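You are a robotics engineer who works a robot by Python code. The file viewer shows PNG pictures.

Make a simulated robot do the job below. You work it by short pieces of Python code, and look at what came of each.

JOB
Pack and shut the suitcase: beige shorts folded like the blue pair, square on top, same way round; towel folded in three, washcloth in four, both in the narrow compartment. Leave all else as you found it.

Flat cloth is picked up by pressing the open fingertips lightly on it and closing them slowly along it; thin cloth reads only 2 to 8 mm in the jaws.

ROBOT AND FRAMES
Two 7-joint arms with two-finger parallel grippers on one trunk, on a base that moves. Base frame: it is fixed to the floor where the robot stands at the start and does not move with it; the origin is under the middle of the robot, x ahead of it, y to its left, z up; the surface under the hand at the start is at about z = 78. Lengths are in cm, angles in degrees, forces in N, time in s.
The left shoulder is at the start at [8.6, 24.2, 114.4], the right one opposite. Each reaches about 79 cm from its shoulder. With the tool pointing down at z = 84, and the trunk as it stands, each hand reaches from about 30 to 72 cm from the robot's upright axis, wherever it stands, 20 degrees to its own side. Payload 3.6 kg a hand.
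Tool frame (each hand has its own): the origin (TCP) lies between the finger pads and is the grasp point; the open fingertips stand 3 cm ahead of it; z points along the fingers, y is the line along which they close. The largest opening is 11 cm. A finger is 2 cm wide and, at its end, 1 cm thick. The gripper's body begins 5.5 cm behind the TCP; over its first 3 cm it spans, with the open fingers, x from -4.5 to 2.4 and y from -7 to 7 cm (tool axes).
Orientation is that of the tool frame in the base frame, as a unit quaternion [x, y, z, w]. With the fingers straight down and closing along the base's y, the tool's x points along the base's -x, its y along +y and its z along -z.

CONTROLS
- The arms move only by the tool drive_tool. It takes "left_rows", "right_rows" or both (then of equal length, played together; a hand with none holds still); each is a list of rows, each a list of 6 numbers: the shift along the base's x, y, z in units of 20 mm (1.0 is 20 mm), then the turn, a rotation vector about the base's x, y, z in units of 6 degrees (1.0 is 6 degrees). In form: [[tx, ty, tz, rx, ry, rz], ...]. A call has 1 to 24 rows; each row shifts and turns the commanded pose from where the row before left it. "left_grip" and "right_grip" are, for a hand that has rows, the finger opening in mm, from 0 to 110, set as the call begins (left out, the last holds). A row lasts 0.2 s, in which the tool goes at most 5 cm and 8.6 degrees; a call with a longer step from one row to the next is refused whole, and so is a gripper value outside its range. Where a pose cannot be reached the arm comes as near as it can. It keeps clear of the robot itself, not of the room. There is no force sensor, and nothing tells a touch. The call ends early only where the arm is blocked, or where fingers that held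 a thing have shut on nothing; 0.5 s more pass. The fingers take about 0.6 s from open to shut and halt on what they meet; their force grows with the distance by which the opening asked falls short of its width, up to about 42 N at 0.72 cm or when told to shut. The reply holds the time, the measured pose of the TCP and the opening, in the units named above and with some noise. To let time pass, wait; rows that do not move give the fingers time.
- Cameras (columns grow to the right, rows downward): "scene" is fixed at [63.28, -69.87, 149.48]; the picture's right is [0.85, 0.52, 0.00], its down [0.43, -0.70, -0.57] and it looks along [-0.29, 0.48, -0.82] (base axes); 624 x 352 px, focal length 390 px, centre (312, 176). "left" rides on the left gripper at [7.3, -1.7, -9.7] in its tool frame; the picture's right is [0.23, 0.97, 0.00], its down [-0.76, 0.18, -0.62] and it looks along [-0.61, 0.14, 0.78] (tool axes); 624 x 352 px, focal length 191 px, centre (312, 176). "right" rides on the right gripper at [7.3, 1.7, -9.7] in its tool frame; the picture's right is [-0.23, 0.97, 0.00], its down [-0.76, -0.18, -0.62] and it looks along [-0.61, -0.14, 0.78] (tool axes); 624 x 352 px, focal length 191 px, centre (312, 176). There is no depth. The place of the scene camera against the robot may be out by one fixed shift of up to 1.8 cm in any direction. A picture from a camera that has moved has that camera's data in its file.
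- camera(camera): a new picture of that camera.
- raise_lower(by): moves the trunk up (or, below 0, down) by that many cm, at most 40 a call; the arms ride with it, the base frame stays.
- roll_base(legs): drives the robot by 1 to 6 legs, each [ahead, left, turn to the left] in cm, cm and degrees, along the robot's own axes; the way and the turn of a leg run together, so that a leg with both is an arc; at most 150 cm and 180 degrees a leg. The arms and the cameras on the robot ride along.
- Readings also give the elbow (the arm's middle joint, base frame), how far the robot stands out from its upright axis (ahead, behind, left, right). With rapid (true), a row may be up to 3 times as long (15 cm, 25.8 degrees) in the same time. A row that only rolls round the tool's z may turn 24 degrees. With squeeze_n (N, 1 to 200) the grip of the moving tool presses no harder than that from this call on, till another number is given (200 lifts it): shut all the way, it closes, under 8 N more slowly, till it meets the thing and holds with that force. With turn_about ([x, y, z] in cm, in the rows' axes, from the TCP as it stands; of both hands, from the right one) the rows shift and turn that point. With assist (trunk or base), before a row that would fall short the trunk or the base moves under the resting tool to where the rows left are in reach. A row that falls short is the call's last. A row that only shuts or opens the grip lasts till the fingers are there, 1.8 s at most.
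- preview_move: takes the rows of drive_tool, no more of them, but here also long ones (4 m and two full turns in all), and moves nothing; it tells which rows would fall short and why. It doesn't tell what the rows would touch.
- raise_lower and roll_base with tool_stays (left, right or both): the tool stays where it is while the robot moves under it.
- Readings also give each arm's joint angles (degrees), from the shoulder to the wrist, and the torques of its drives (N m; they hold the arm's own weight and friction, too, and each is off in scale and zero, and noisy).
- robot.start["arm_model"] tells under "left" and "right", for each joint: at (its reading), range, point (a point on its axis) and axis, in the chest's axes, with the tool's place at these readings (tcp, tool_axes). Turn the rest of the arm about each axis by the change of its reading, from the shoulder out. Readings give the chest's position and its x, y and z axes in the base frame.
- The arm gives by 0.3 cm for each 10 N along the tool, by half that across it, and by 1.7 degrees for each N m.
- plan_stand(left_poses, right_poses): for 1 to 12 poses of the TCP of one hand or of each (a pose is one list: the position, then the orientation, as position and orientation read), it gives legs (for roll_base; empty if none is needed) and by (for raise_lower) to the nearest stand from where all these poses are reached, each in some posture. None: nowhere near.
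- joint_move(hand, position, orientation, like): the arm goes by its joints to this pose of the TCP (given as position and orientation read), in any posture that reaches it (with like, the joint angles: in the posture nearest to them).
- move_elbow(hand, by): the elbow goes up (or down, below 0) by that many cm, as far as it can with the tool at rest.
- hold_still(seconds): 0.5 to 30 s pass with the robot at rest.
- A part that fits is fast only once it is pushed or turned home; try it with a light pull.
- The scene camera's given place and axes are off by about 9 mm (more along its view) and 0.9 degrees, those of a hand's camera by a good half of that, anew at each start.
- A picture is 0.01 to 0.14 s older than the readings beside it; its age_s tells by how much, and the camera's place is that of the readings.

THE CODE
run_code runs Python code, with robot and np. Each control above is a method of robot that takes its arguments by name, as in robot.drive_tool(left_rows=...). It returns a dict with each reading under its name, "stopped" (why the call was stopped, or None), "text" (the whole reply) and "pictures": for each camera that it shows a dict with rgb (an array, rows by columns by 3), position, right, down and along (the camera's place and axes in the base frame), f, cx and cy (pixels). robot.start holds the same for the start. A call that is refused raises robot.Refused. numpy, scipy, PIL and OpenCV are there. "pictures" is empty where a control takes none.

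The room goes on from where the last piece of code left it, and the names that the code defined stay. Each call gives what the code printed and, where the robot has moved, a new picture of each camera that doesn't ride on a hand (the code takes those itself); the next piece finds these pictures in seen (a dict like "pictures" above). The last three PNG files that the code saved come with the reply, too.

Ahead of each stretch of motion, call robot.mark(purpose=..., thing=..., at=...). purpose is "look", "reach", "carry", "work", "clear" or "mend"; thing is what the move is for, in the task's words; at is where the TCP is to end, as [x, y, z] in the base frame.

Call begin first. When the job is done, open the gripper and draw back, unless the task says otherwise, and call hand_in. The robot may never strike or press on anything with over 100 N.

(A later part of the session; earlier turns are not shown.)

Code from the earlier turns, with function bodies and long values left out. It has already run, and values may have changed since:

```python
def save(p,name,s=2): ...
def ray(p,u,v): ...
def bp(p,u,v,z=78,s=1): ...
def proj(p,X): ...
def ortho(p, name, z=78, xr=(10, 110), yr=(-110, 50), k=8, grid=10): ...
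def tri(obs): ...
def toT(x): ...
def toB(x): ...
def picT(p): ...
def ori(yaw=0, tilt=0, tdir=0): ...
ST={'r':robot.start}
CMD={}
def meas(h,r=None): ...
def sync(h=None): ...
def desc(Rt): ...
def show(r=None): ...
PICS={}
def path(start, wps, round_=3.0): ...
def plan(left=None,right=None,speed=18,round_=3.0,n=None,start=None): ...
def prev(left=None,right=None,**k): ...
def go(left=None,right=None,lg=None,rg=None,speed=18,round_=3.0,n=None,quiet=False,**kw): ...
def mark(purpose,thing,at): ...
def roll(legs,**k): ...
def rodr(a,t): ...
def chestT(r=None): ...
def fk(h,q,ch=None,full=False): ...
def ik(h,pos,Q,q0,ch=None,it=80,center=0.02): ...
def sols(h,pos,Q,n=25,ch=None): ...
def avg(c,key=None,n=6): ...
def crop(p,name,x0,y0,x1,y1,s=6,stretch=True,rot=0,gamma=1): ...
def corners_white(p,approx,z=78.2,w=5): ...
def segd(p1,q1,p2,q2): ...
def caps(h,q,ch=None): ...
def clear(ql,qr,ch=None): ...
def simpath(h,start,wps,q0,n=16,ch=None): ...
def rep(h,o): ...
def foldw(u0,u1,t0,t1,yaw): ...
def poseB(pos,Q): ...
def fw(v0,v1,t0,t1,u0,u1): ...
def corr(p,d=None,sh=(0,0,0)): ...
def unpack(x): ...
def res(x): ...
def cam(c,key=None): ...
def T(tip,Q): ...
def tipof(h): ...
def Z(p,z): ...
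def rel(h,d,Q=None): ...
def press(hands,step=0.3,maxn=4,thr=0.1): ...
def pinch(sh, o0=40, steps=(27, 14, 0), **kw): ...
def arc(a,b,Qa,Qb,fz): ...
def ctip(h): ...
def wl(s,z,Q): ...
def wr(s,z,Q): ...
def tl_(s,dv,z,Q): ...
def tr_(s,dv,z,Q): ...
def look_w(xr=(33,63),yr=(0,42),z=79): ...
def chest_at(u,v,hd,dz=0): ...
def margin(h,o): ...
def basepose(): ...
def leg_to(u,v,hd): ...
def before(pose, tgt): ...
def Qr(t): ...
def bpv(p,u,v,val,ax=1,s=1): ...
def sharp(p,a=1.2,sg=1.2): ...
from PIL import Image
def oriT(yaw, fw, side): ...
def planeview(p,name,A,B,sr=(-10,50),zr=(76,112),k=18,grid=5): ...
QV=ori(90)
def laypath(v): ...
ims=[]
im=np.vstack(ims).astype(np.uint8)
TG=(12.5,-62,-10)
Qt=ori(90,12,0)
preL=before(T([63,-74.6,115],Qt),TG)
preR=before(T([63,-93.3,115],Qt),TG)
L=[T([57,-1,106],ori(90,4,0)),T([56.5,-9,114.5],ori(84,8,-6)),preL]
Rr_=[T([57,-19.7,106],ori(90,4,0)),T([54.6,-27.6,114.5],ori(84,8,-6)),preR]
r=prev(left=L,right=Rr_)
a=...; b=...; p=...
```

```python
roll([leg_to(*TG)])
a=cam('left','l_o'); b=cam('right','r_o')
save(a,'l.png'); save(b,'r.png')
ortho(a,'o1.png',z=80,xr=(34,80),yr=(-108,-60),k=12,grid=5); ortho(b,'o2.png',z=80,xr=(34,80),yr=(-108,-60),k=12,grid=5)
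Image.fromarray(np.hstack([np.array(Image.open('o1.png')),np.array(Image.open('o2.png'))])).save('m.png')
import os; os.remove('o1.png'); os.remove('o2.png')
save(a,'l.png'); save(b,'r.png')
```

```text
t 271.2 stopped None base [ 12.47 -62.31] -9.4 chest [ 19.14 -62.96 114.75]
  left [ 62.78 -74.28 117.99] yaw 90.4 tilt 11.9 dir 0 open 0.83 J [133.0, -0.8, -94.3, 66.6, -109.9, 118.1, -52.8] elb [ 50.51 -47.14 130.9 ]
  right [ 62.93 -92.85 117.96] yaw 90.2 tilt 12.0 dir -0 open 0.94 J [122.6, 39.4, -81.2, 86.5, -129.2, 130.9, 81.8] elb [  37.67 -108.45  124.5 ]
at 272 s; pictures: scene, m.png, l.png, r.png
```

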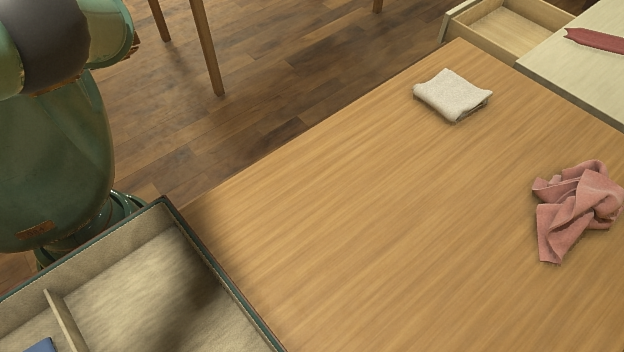

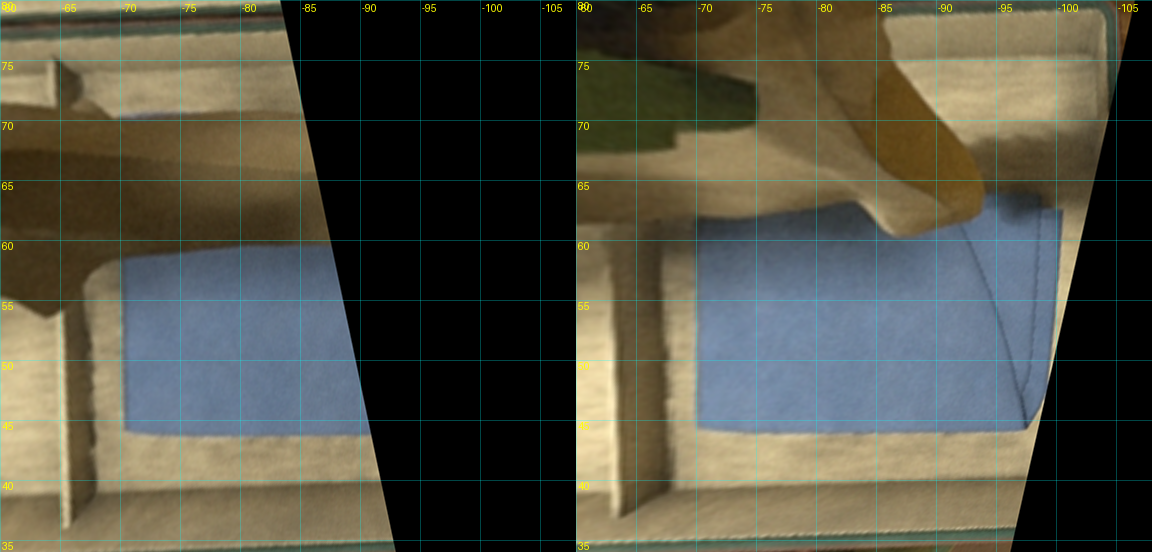

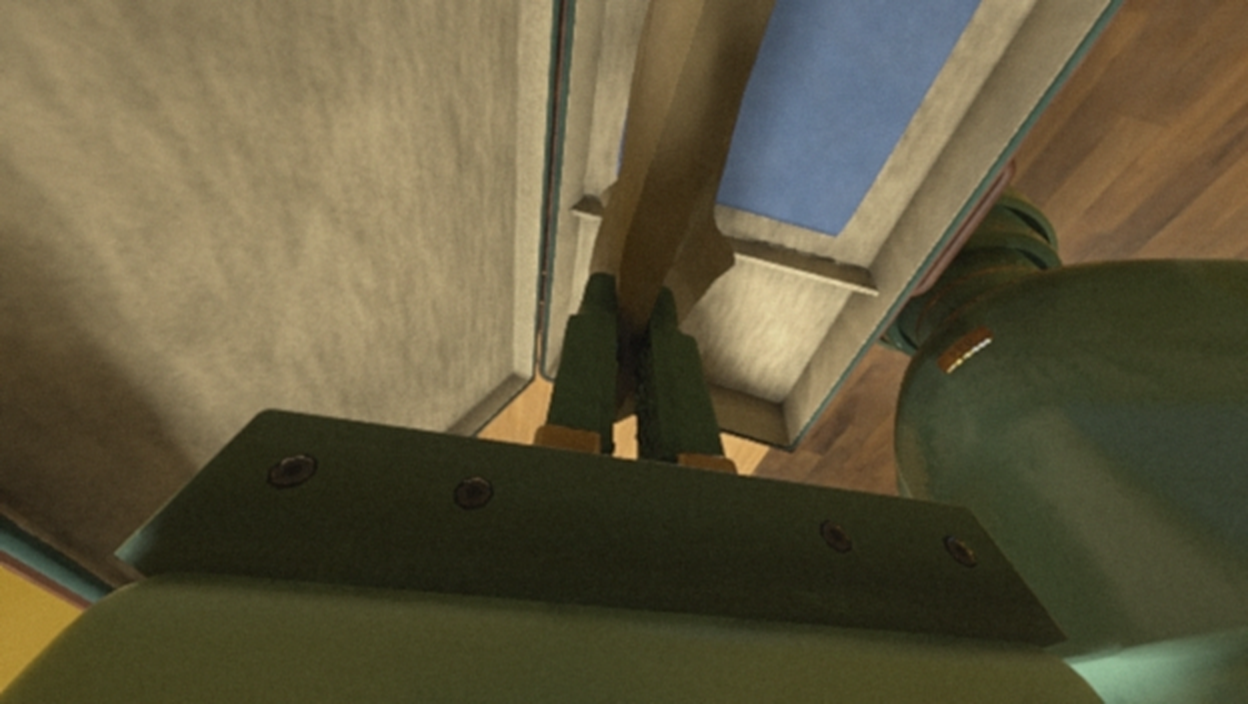

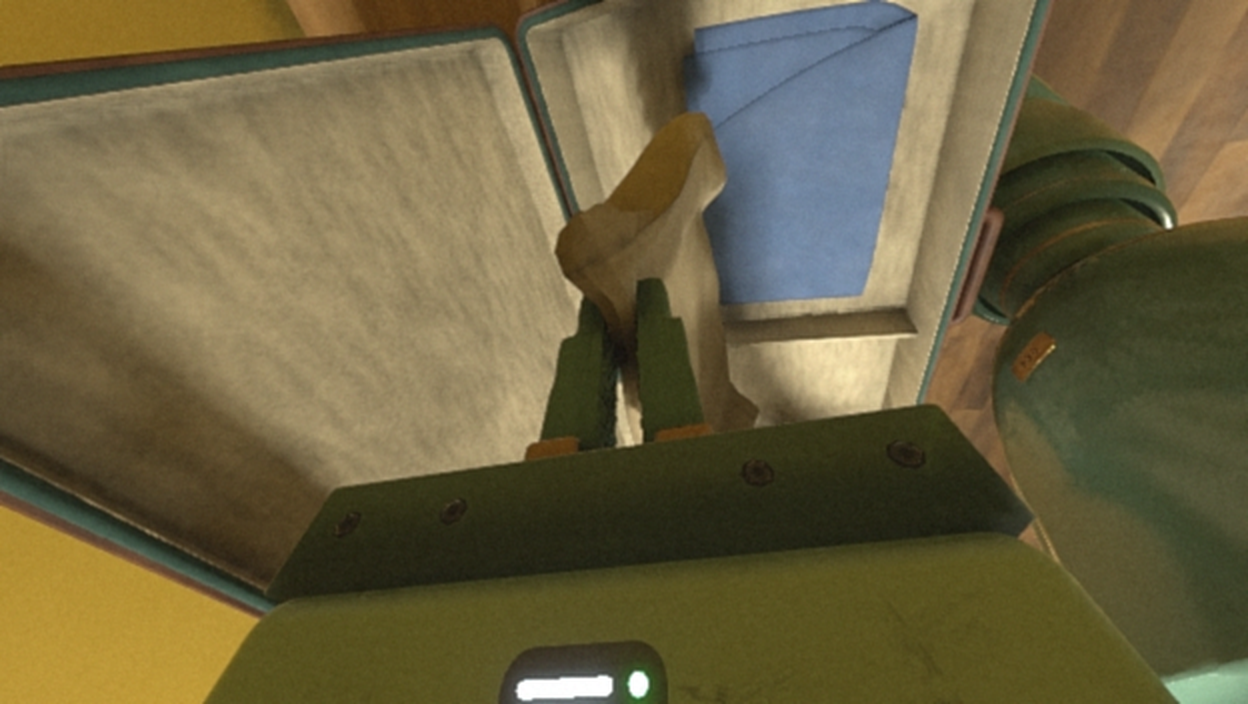

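```python
def lp(v): return [T([70,v,112],ori(90,18,0)),T([72.6,v,106.5],ori(90,20,0)),T([70,v,102.5],ori(90,20,0)),T([60,v,93],ori(90,20,0)),T([52.5,v,86],ori(90,17,0))]
L=lp(-75.1); Rr_=lp(-93.8)
r=prev(left=L+[T([47.8,-75.1,82.3],ori(90,12,0))],right=Rr_+[T([47.8,-93.8,82.3],ori(90,12,0))])
if 'every row' in r['text']:
    mark('carry','beige shorts',T([47.8,-75.1,82.3],ori(90,12,0))[0])
    go(left=L,right=Rr_,speed=10,round_=2.5)
    a=cam('left','l_p'); b=cam('right','r_p')
    ortho(a,'o1.png',z=81,xr=(34,80),yr=(-108,-60),k=12,grid=5); ortho(b,'o2.png',z=81,xr=(34,80),yr=(-108,-60),k=12,grid=5)
    Image.fromarray(np.hstack([np.array(Image.open('o1.png')),np.array(Image.open('o2.png'))])).save('m.png')
    save(a,'l.png'); save(b,'r.png')
```

```text
every row is in reach
t 276.8 stopped None base [ 12.48 -62.32] -9.4 chest [ 19.13 -63.05 114.75]
  left [ 51.59 -75.17  88.98] yaw 90.1 tilt 17.1 dir 0 open 0.83 J [103.6, -2.6, -105.7, 103.0, -136.3, 98.0, -1.6] elb [ 54.93 -48.8  115.21]
  right [ 51.58 -93.86  88.86] yaw 89.9 tilt 17.2 dir 1 open 0.94 J [76.5, 64.0, -78.3, 130.3, -147.5, 95.0, 118.8] elb [  27.41 -116.07  108.29]
at 277 s; pictures: scene, m.png, l.png, r.png
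```

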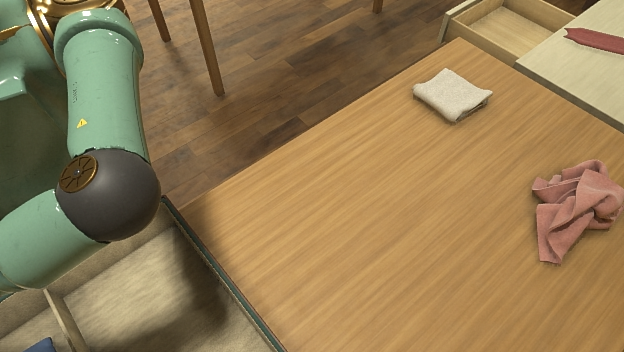

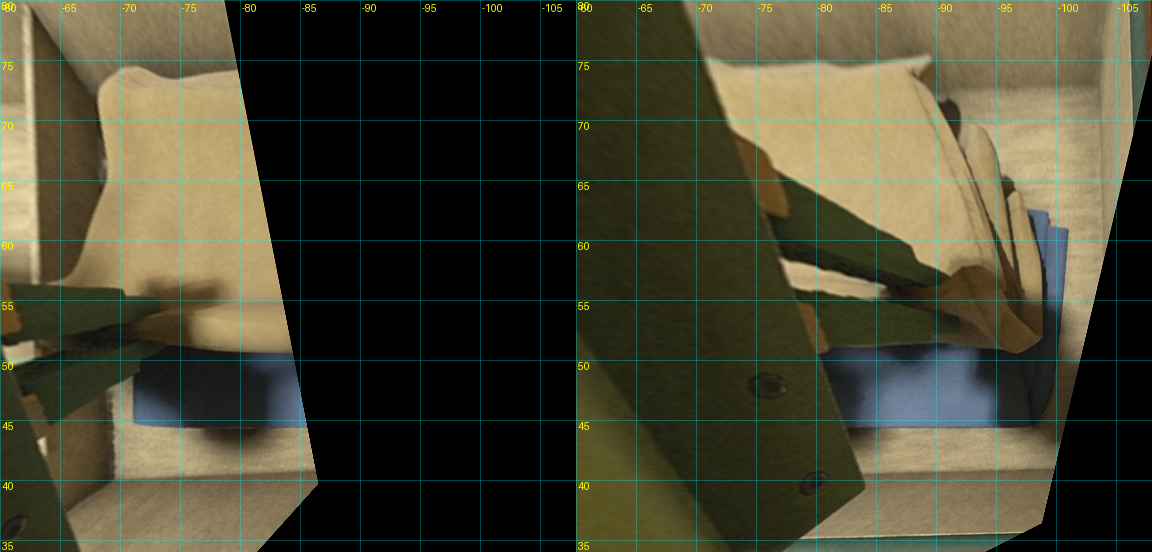

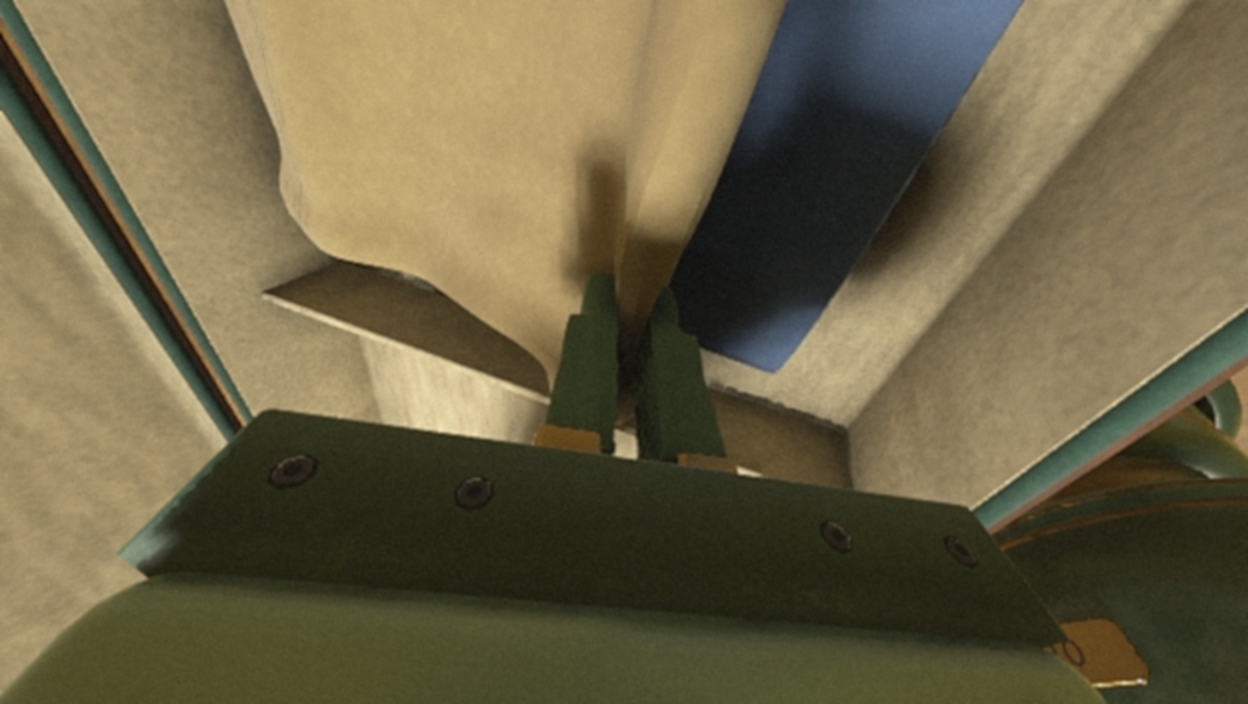

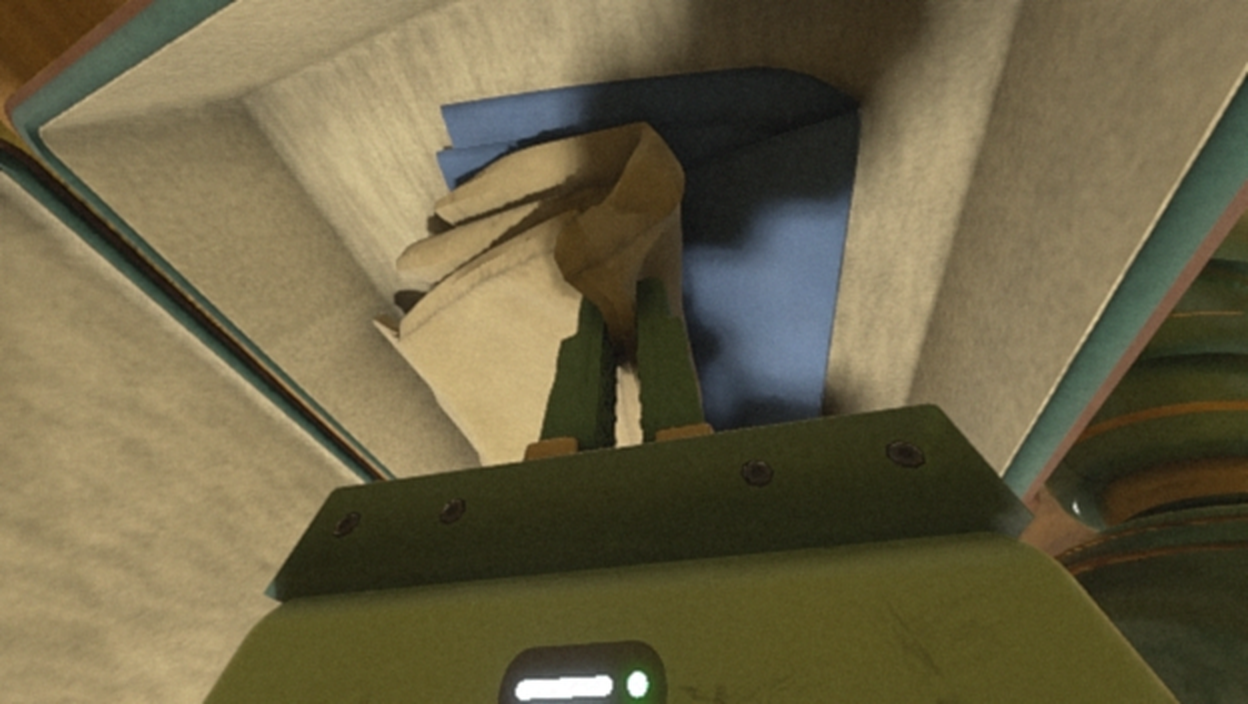

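```python
a=avg('left','l_q',6); b=avg('right','r_q',6)
crop(sharp(a),'l.png',100,0,320,200,5); crop(sharp(b),'r.png',165,40,355,240,5)
print(a['position'],b['position'])
```

```text
[ 50.35 -82.09  97.92] [  47.04 -101.13   97.54]
at 277 s; pictures: l.png, r.png
```

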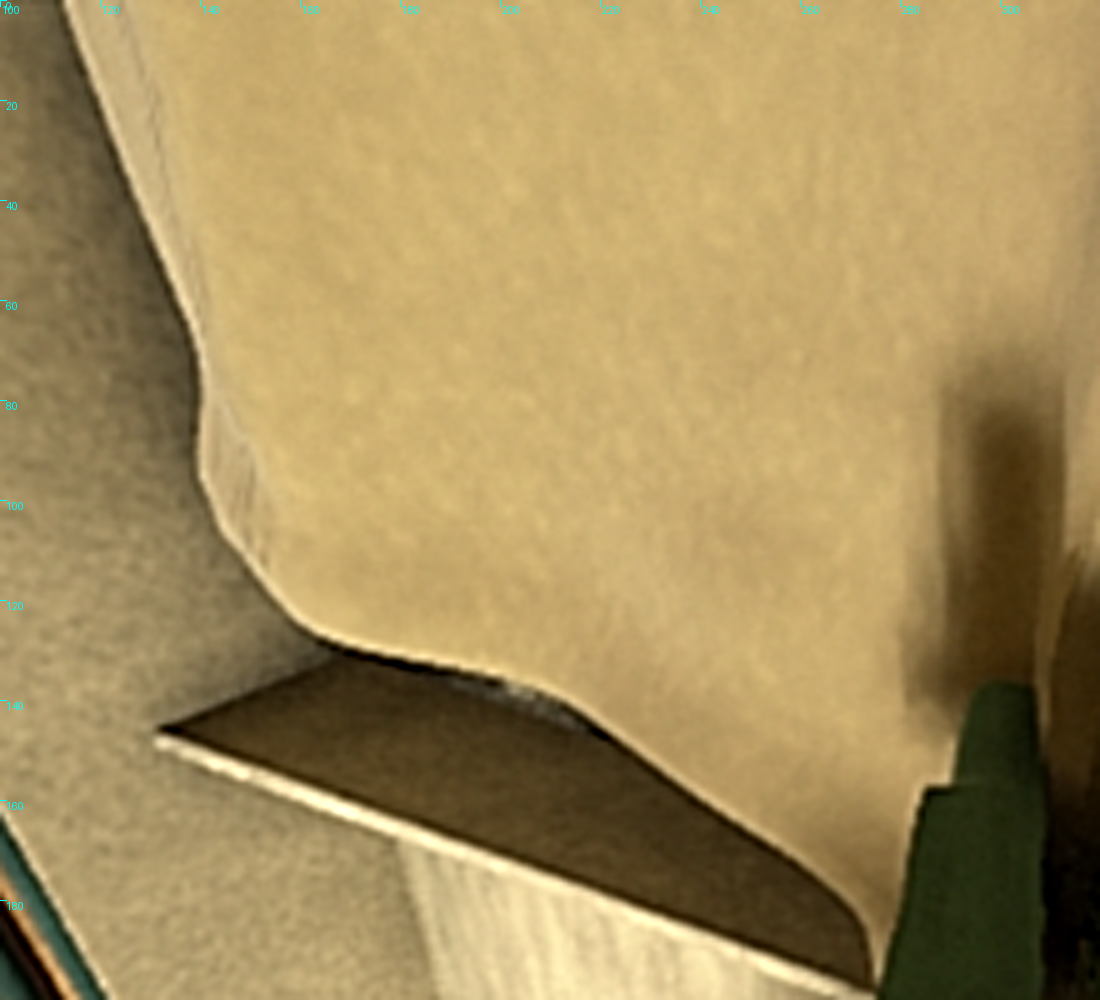

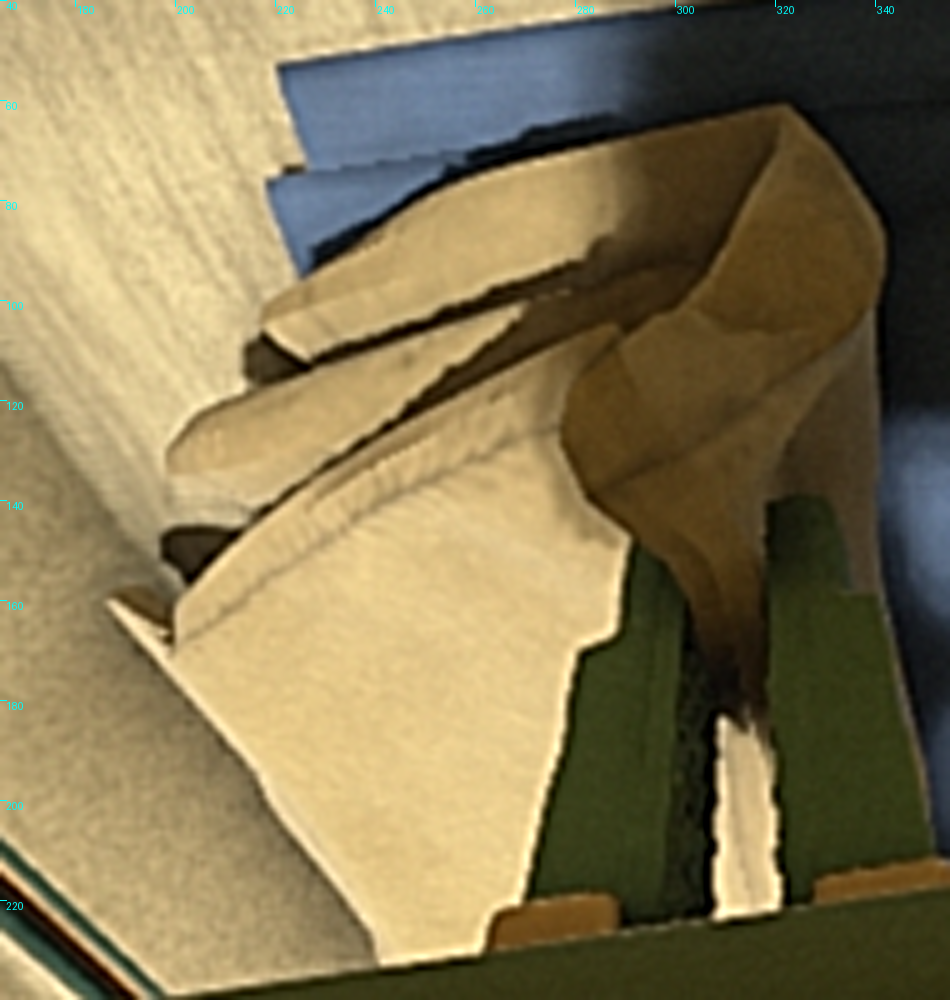

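```python
for nm,sh,pt in [('inner leg',(197,150),(198,132)),('bottom leg',(213,112),(217,103))]:
    S=bp(b,sh[0],sh[1],79.3); print(nm,'shadow',S)
    for z in [80,81,82,83,84,85]: print('   ',z,bp(b,pt[0],pt[1],z))
for z in [80,81,82,83,84,85]: print('band corner',z,bp(b,187,160,z),'hump',bp(b,199,168,z), 'L',bp(a,163,126,z))
# the silhouette of the hump seen from both cameras
for z in [81,82,83,84,85]:
    print(z,[np.round(bp(a,u_,v_,z),1)[:2] for u_,v_ in [(113,0),(138,62)]],[np.round(bp(b,u_,v_,z),1)[:2] for u_,v_ in [(217,197),(238,228)]])
print(bp(b,221,53,79.5),bp(b,218,76,79.7))
```

```text
inner leg shadow [ 74.17 -90.32  79.3 ]
    80 [ 70.7  -93.51  80.  ]
    81 [ 69.35 -93.94  81.  ]
    82 [ 68.   -94.37  82.  ]
    83 [ 66.65 -94.81  83.  ]
    84 [ 65.3  -95.24  84.  ]
    85 [ 63.95 -95.68  85.  ]
bottom leg shadow [ 67.11 -95.62  79.3 ]
    80 [ 65.07 -96.75  80.  ]
    81 [ 64.05 -97.    81.  ]
    82 [ 63.02 -97.25  82.  ]
    83 [ 61.99 -97.5   83.  ]
    84 [ 60.96 -97.75  84.  ]
    85 [ 59.93 -98.    85.  ]
band corner 80 [ 76.81 -88.97  80.  ] hump [ 75.41 -87.36  80.  ] L [ 73.53 -67.46  80.  ]
band corner 81 [ 75.11 -89.66  81.  ] hump [ 73.8  -88.15  81.  ] L [ 72.24 -68.28  81.  ]
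band corner 82 [ 73.42 -90.35  82.  ] hump [ 72.18 -88.93  82.  ] L [ 70.94 -69.1   82.  ]
band corner 83 [ 71.72 -91.05  83.  ] hump [ 70.56 -89.72  83.  ] L [ 69.65 -69.91  83.  ]
band corner 84 [ 70.02 -91.74  84.  ] hump [ 68.94 -90.5   84.  ] L [ 68.36 -70.73  84.  ]
band corner 85 [ 68.32 -92.43  85.  ] hump [ 67.33 -91.29  85.  ] L [ 67.06 -71.55  85.  ]
81 [array([ 74. , -79.8]), array([ 73.2, -75.1])] [array([ 74.5, -81.7]), array([ 75.1, -72.6])]
82 [array([ 72.6, -80. ]), array([ 71.9, -75.5])] [array([ 72.9, -82.9]), array([ 73.4, -74.3])]
83 [array([ 71.2, -80.1]), array([ 70.5, -76. ])] [array([ 71.2, -84.1]), array([ 71.7, -76.1])]
84 [array([ 69.8, -80.2]), array([ 69.2, -76.4])] [array([ 69.5, -85.2]), array([ 70. , -77.8])]
85 [array([ 68.4, -80.4]), array([ 67.8, -76.8])] [array([ 67.9, -86.4]), array([ 68.3, -79.5])]
[  62.06 -101.03   79.5 ] [ 63.47 -99.26  79.7 ]
at 277 s; pictures: none, as the robot has not moved
```

```python
Qe=ori(90,14,0)
L=[T([49.5,-75.4,84.6],ori(90,16,0)),T([47.6,-75.6,83.3],Qe)]; Rr_=[T([49.5,-94.1,84.6],ori(90,16,0)),T([47.6,-94.3,83.3],Qe)]
r=prev(left=L,right=Rr_)
if 'every row' in r['text']:
    go(left=L,right=Rr_,speed=7,round_=2)
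    a=avg('left','l_r',4); b=avg('right','r_r',4)
    ortho(a,'o1.png',z=82,xr=(34,80),yr=(-108,-60),k=12,grid=5); ortho(b,'o2.png',z=82,xr=(34,80),yr=(-108,-60),k=12,grid=5)
    Image.fromarray(np.hstack([np.array(Image.open('o1.png')),np.array(Image.open('o2.png'))])).save('m.png')
    save(a,'l.png'); save(b,'r.png')
```

```text
every row is in reach
t 278.8 stopped None base [ 12.48 -62.32] -9.4 chest [ 19.13 -63.05 114.75]
  left [ 46.81 -75.66  86.37] yaw 90.0 tilt 14.2 dir -1 open 0.83 J [99.6, -6.1, -106.9, 105.3, -137.8, 98.2, 4.6] elb [ 54.28 -50.61 113.02]
  right [ 46.81 -94.37  86.16] yaw 90.1 tilt 14.2 dir 0 open 0.94 J [71.0, 69.3, -79.9, 136.2, -149.7, 92.6, 121.4] elb [  24.34 -116.94  108.11]
at 279 s; pictures: scene, m.png, l.png, r.png
```

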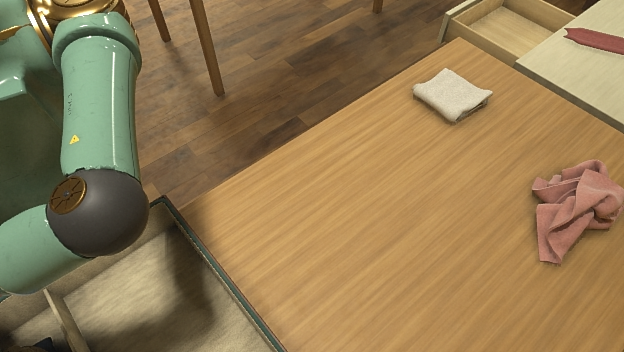

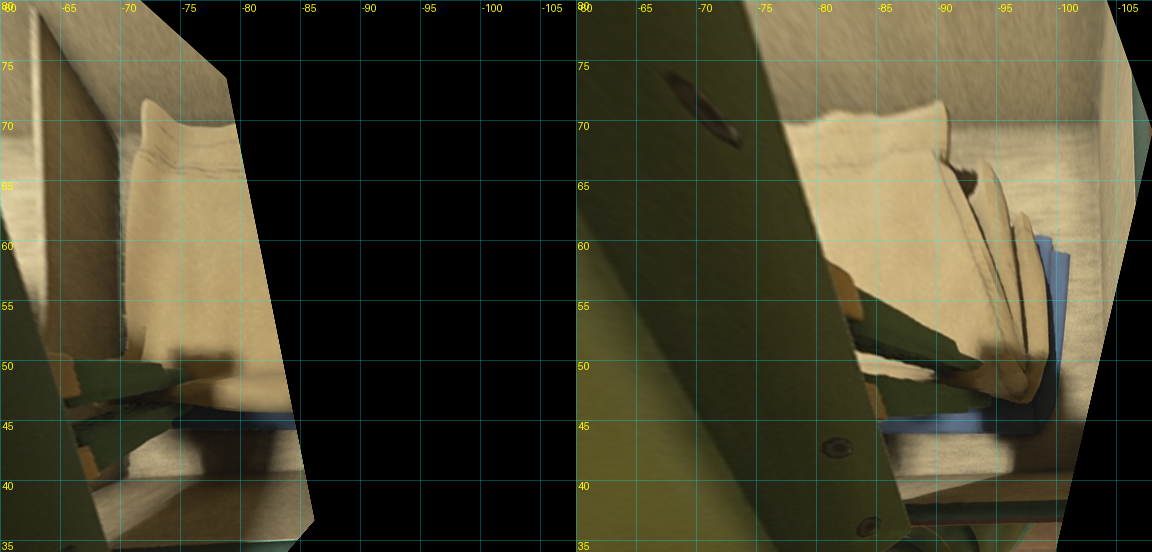

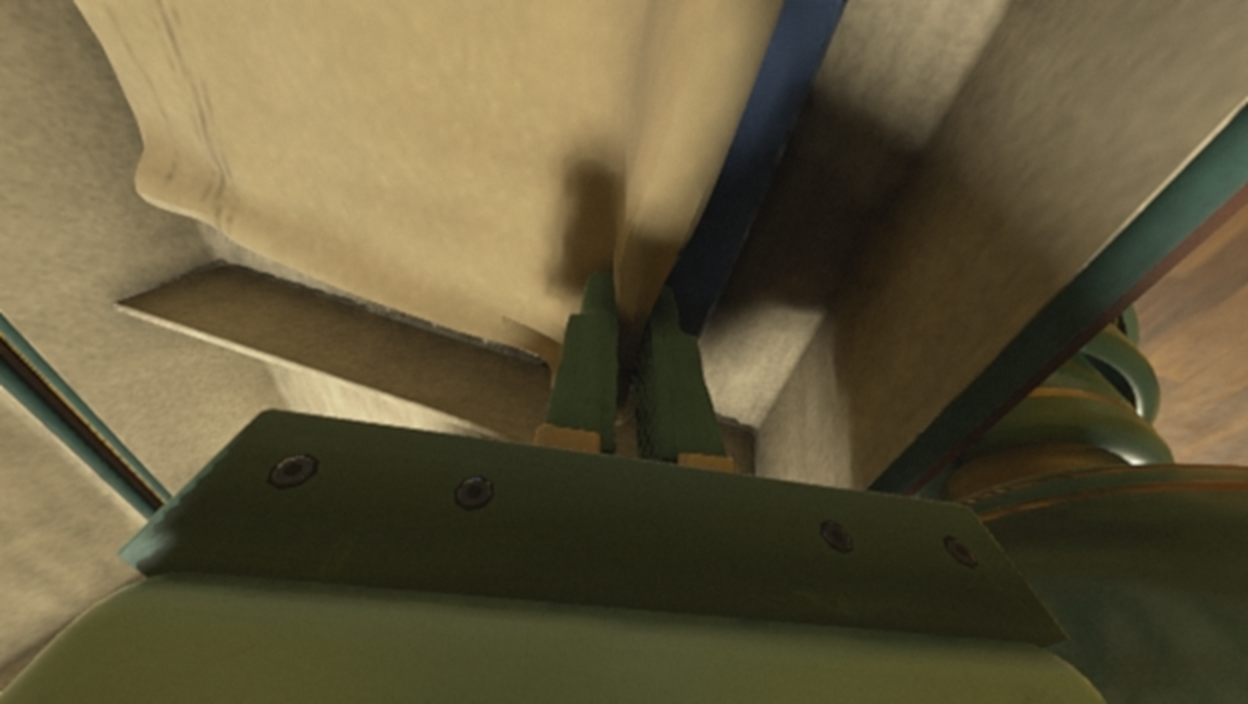

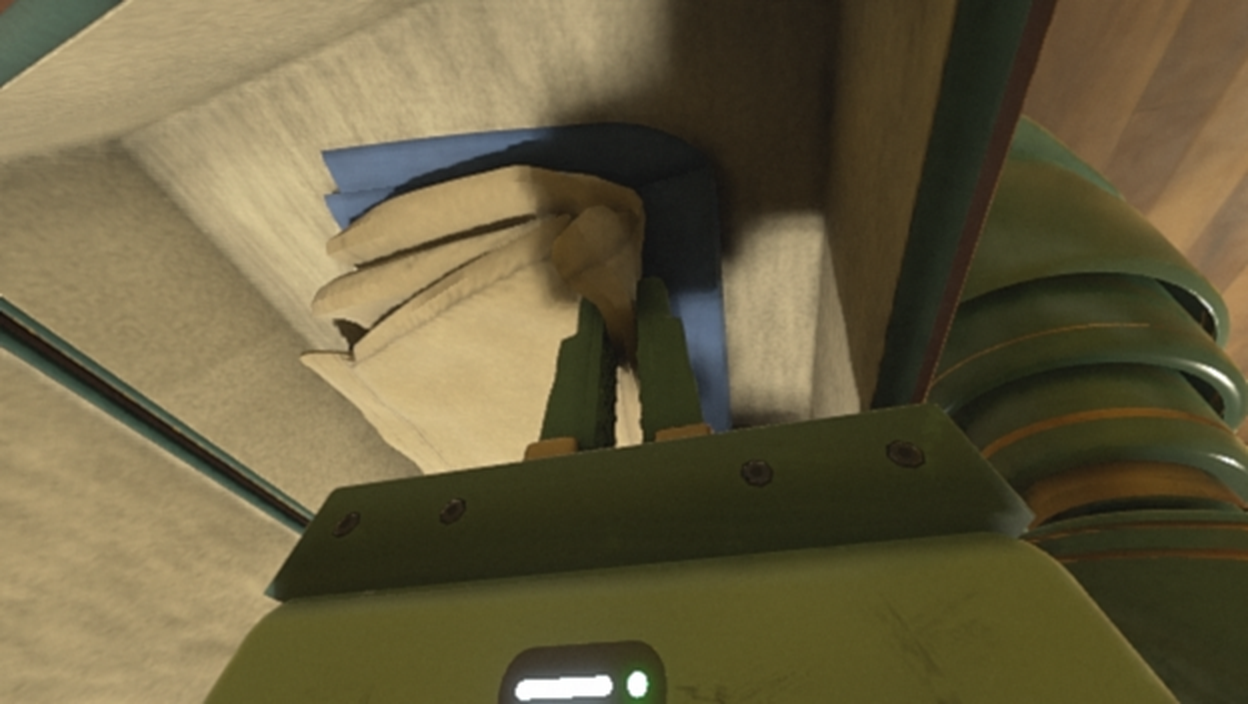

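```python
mark('clear','beige shorts',T([52,-75,100],ori(90))[0])
go(left=[T([47.3,-75.6,83.3],Qe)],right=[T([47.3,-94.3,83.3],Qe)],lg=58,rg=58,n=2,quiet=True)
L=[T([46.3,-75.6,87],Qe),T([46,-75,92],ori(90,10,0)),T([53,-72,102],ori(90,3,0))]
Rr_=[T([46.3,-94.3,87],Qe),T([46,-93.7,92],ori(90,10,0)),T([53,-90.7,102],ori(90,3,0))]
r=prev(left=L,right=Rr_)
if 'every row' in r['text']:
    go(left=L,right=Rr_,speed=14,round_=3)
    a=avg('left','l_s',4); b=avg('right','r_s',4)
    ortho(a,'o1.png',z=81,xr=(34,80),yr=(-108,-60),k=12,grid=5); ortho(b,'o2.png',z=81,xr=(34,80),yr=(-108,-60),k=12,grid=5)
    Image.fromarray(np.hstack([np.array(Image.open('o1.png')),np.array(Image.open('o2.png'))])).save('m.png')
    save(a,'l.png'); save(b,'r.png')
```

```text
every row is in reach
t 283.2 stopped None base [ 12.48 -62.32] -9.4 chest [ 19.13 -63.04 114.72]
  left [ 52.79 -71.99 105.02] yaw 89.8 tilt 3.1 dir 1 open 5.77 J [116.8, 7.7, -89.1, 99.9, -112.7, 110.8, -24.2] elb [ 54.87 -43.18 123.1 ]
  right [ 52.73 -90.67 105.05] yaw 90.2 tilt 3.3 dir 1 open 5.84 J [104.1, 51.0, -75.2, 117.7, -128.7, 128.6, 101.8] elb [  34.68 -112.98  116.4 ]
at 283 s; pictures: scene, m.png, l.png, r.png
```

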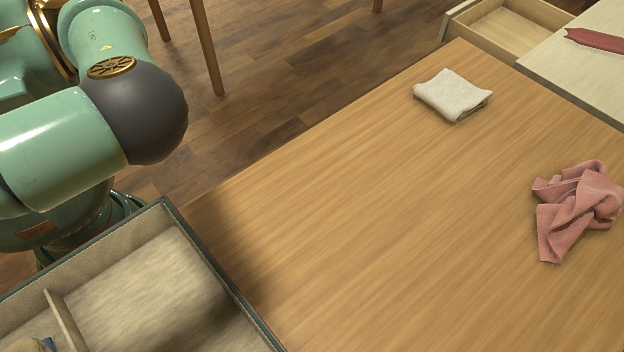

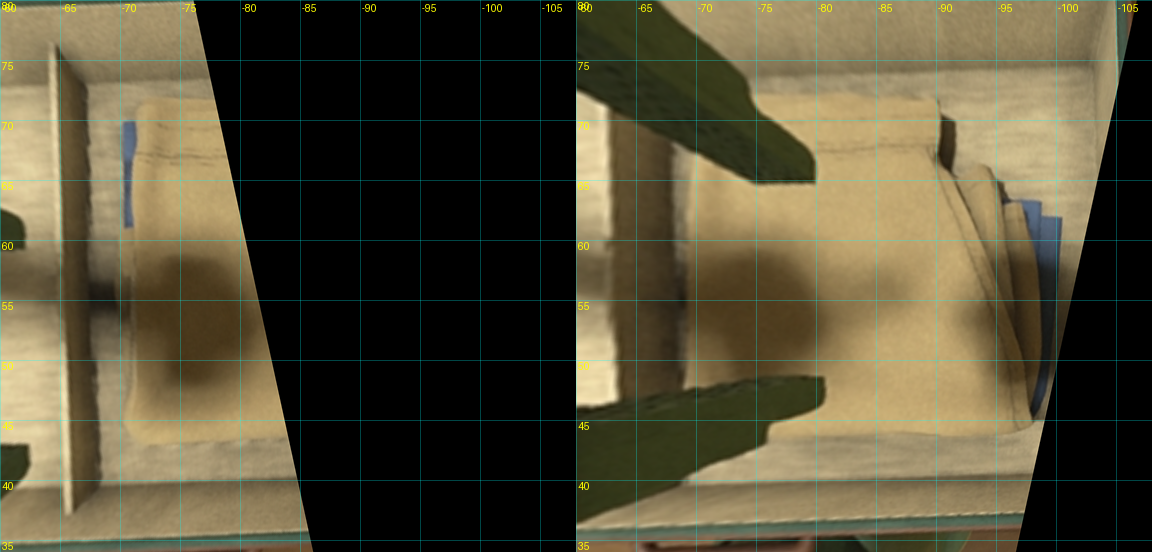

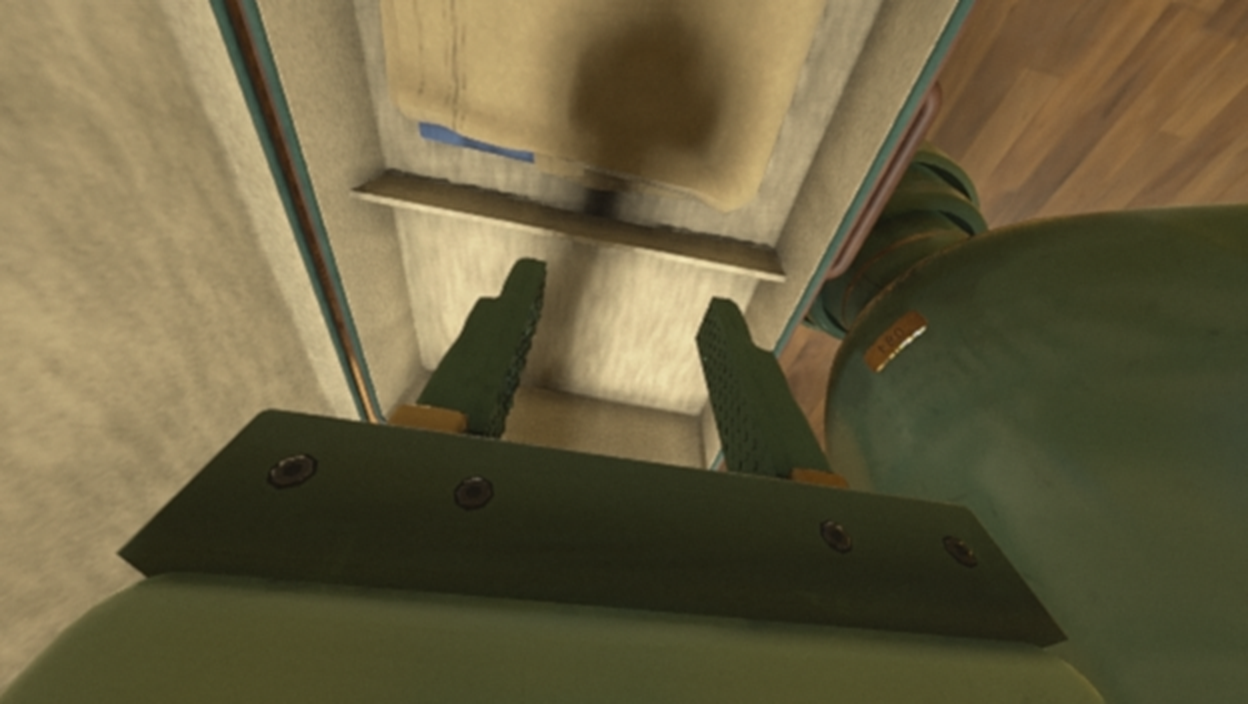

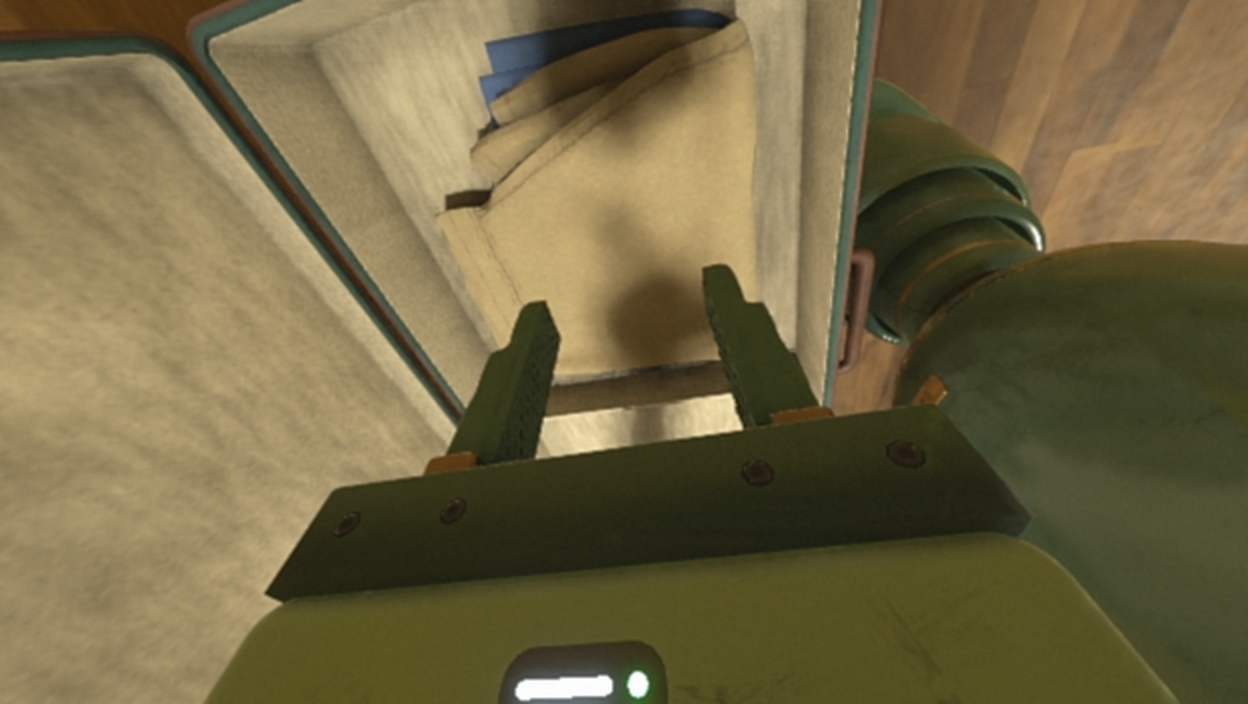

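```python
crop(sharp(b),'r.png',200,0,400,200,5)
p=avg('scene','s_t',10); crop(sharp(p),'s.png',515,145,624,275,9)
crop(sharp(PICS['l_i']),'l.png',310,110,540,250,5)
```

```text
at 283 s; pictures: r.png, s.png, l.png
```

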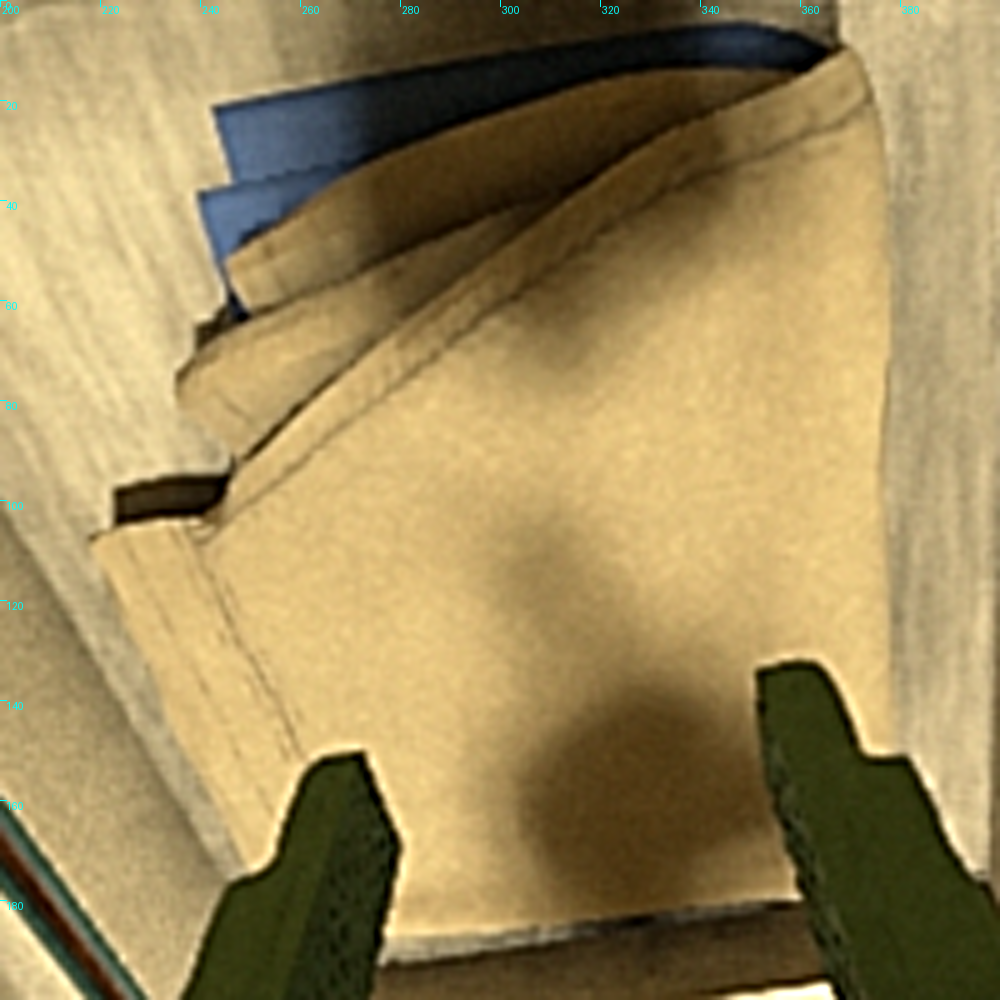

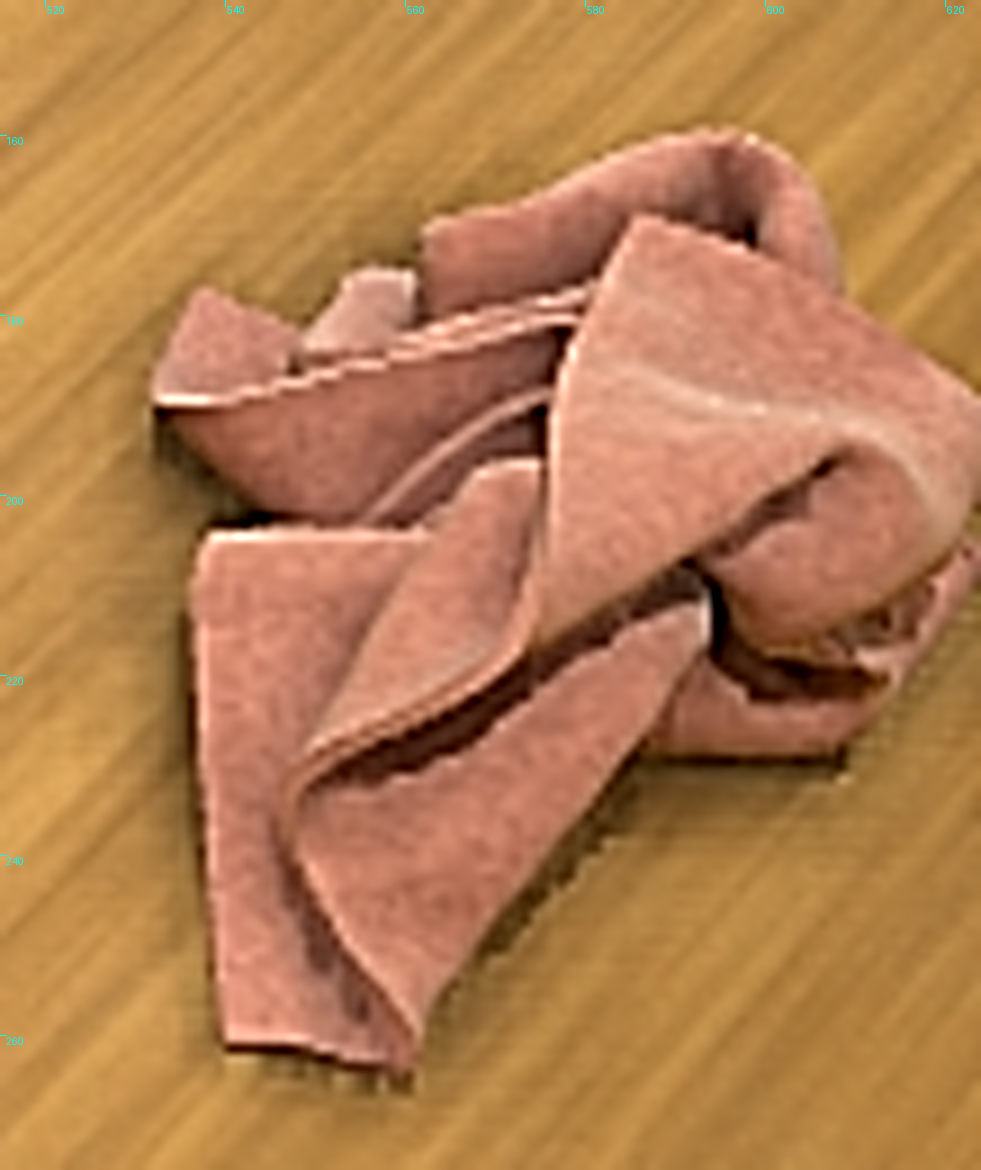

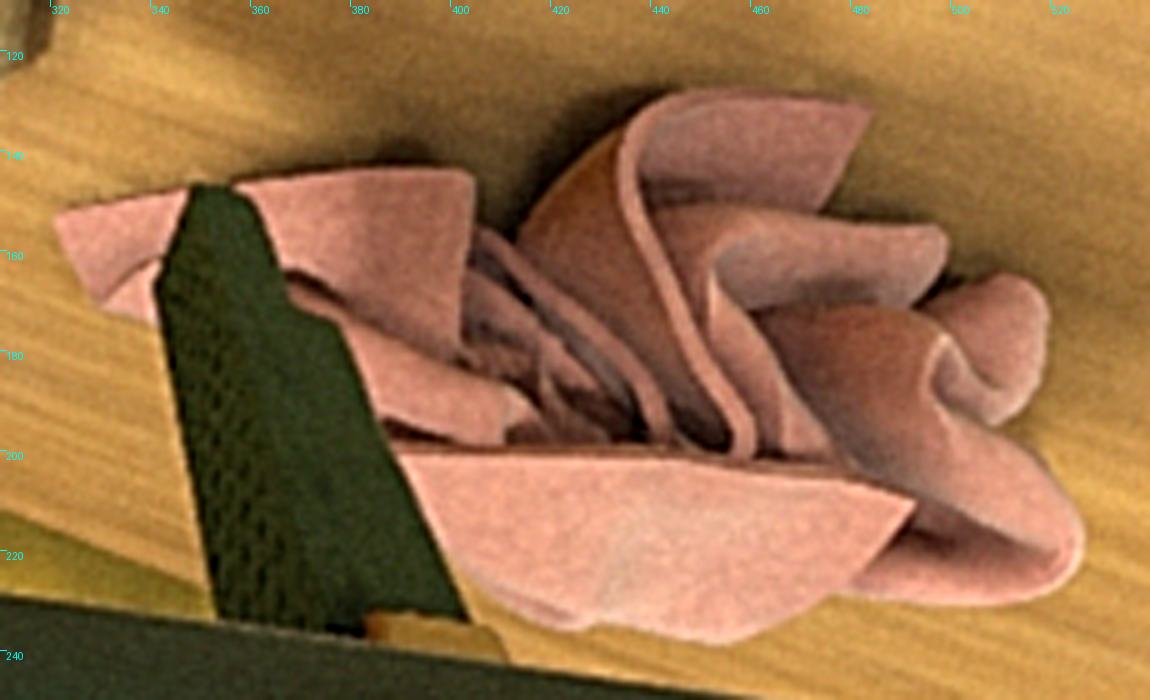

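```python
crop(sharp(PICS['l_a']),'a.png',380,90,600,215,5)
crop(sharp(PICS['l_e']),'b.png',435,30,624,145,6)
crop(sharp(PICS['l_m']),'c.png',0,85,180,255,6)
for k in ['c_left','d_left','b_left','p_left','i_left','n_left','m_left']:
    print(k,proj(PICS[k],np.array([85,22,80.])))
```

```text
c_left (array([284.65, 208.71]), np.float64(43.7822181713553))
d_left (array([ 843.93, -791.44]), np.float64(4.274202641717567))
b_left (array([424.65, 229.39]), np.float64(49.02900023556971))
p_left (array([228.96,  20.54]), np.float64(29.5830294339447))
i_left (array([ 80.54, -27.42]), np.float64(22.92421258460118))
n_left (array([176.67, 210.82]), np.float64(62.1327544504066))
m_left (array([71.95, 64.99]), np.float64(25.456119042344675))
at 283 s; pictures: a.png, b.png, c.png
```

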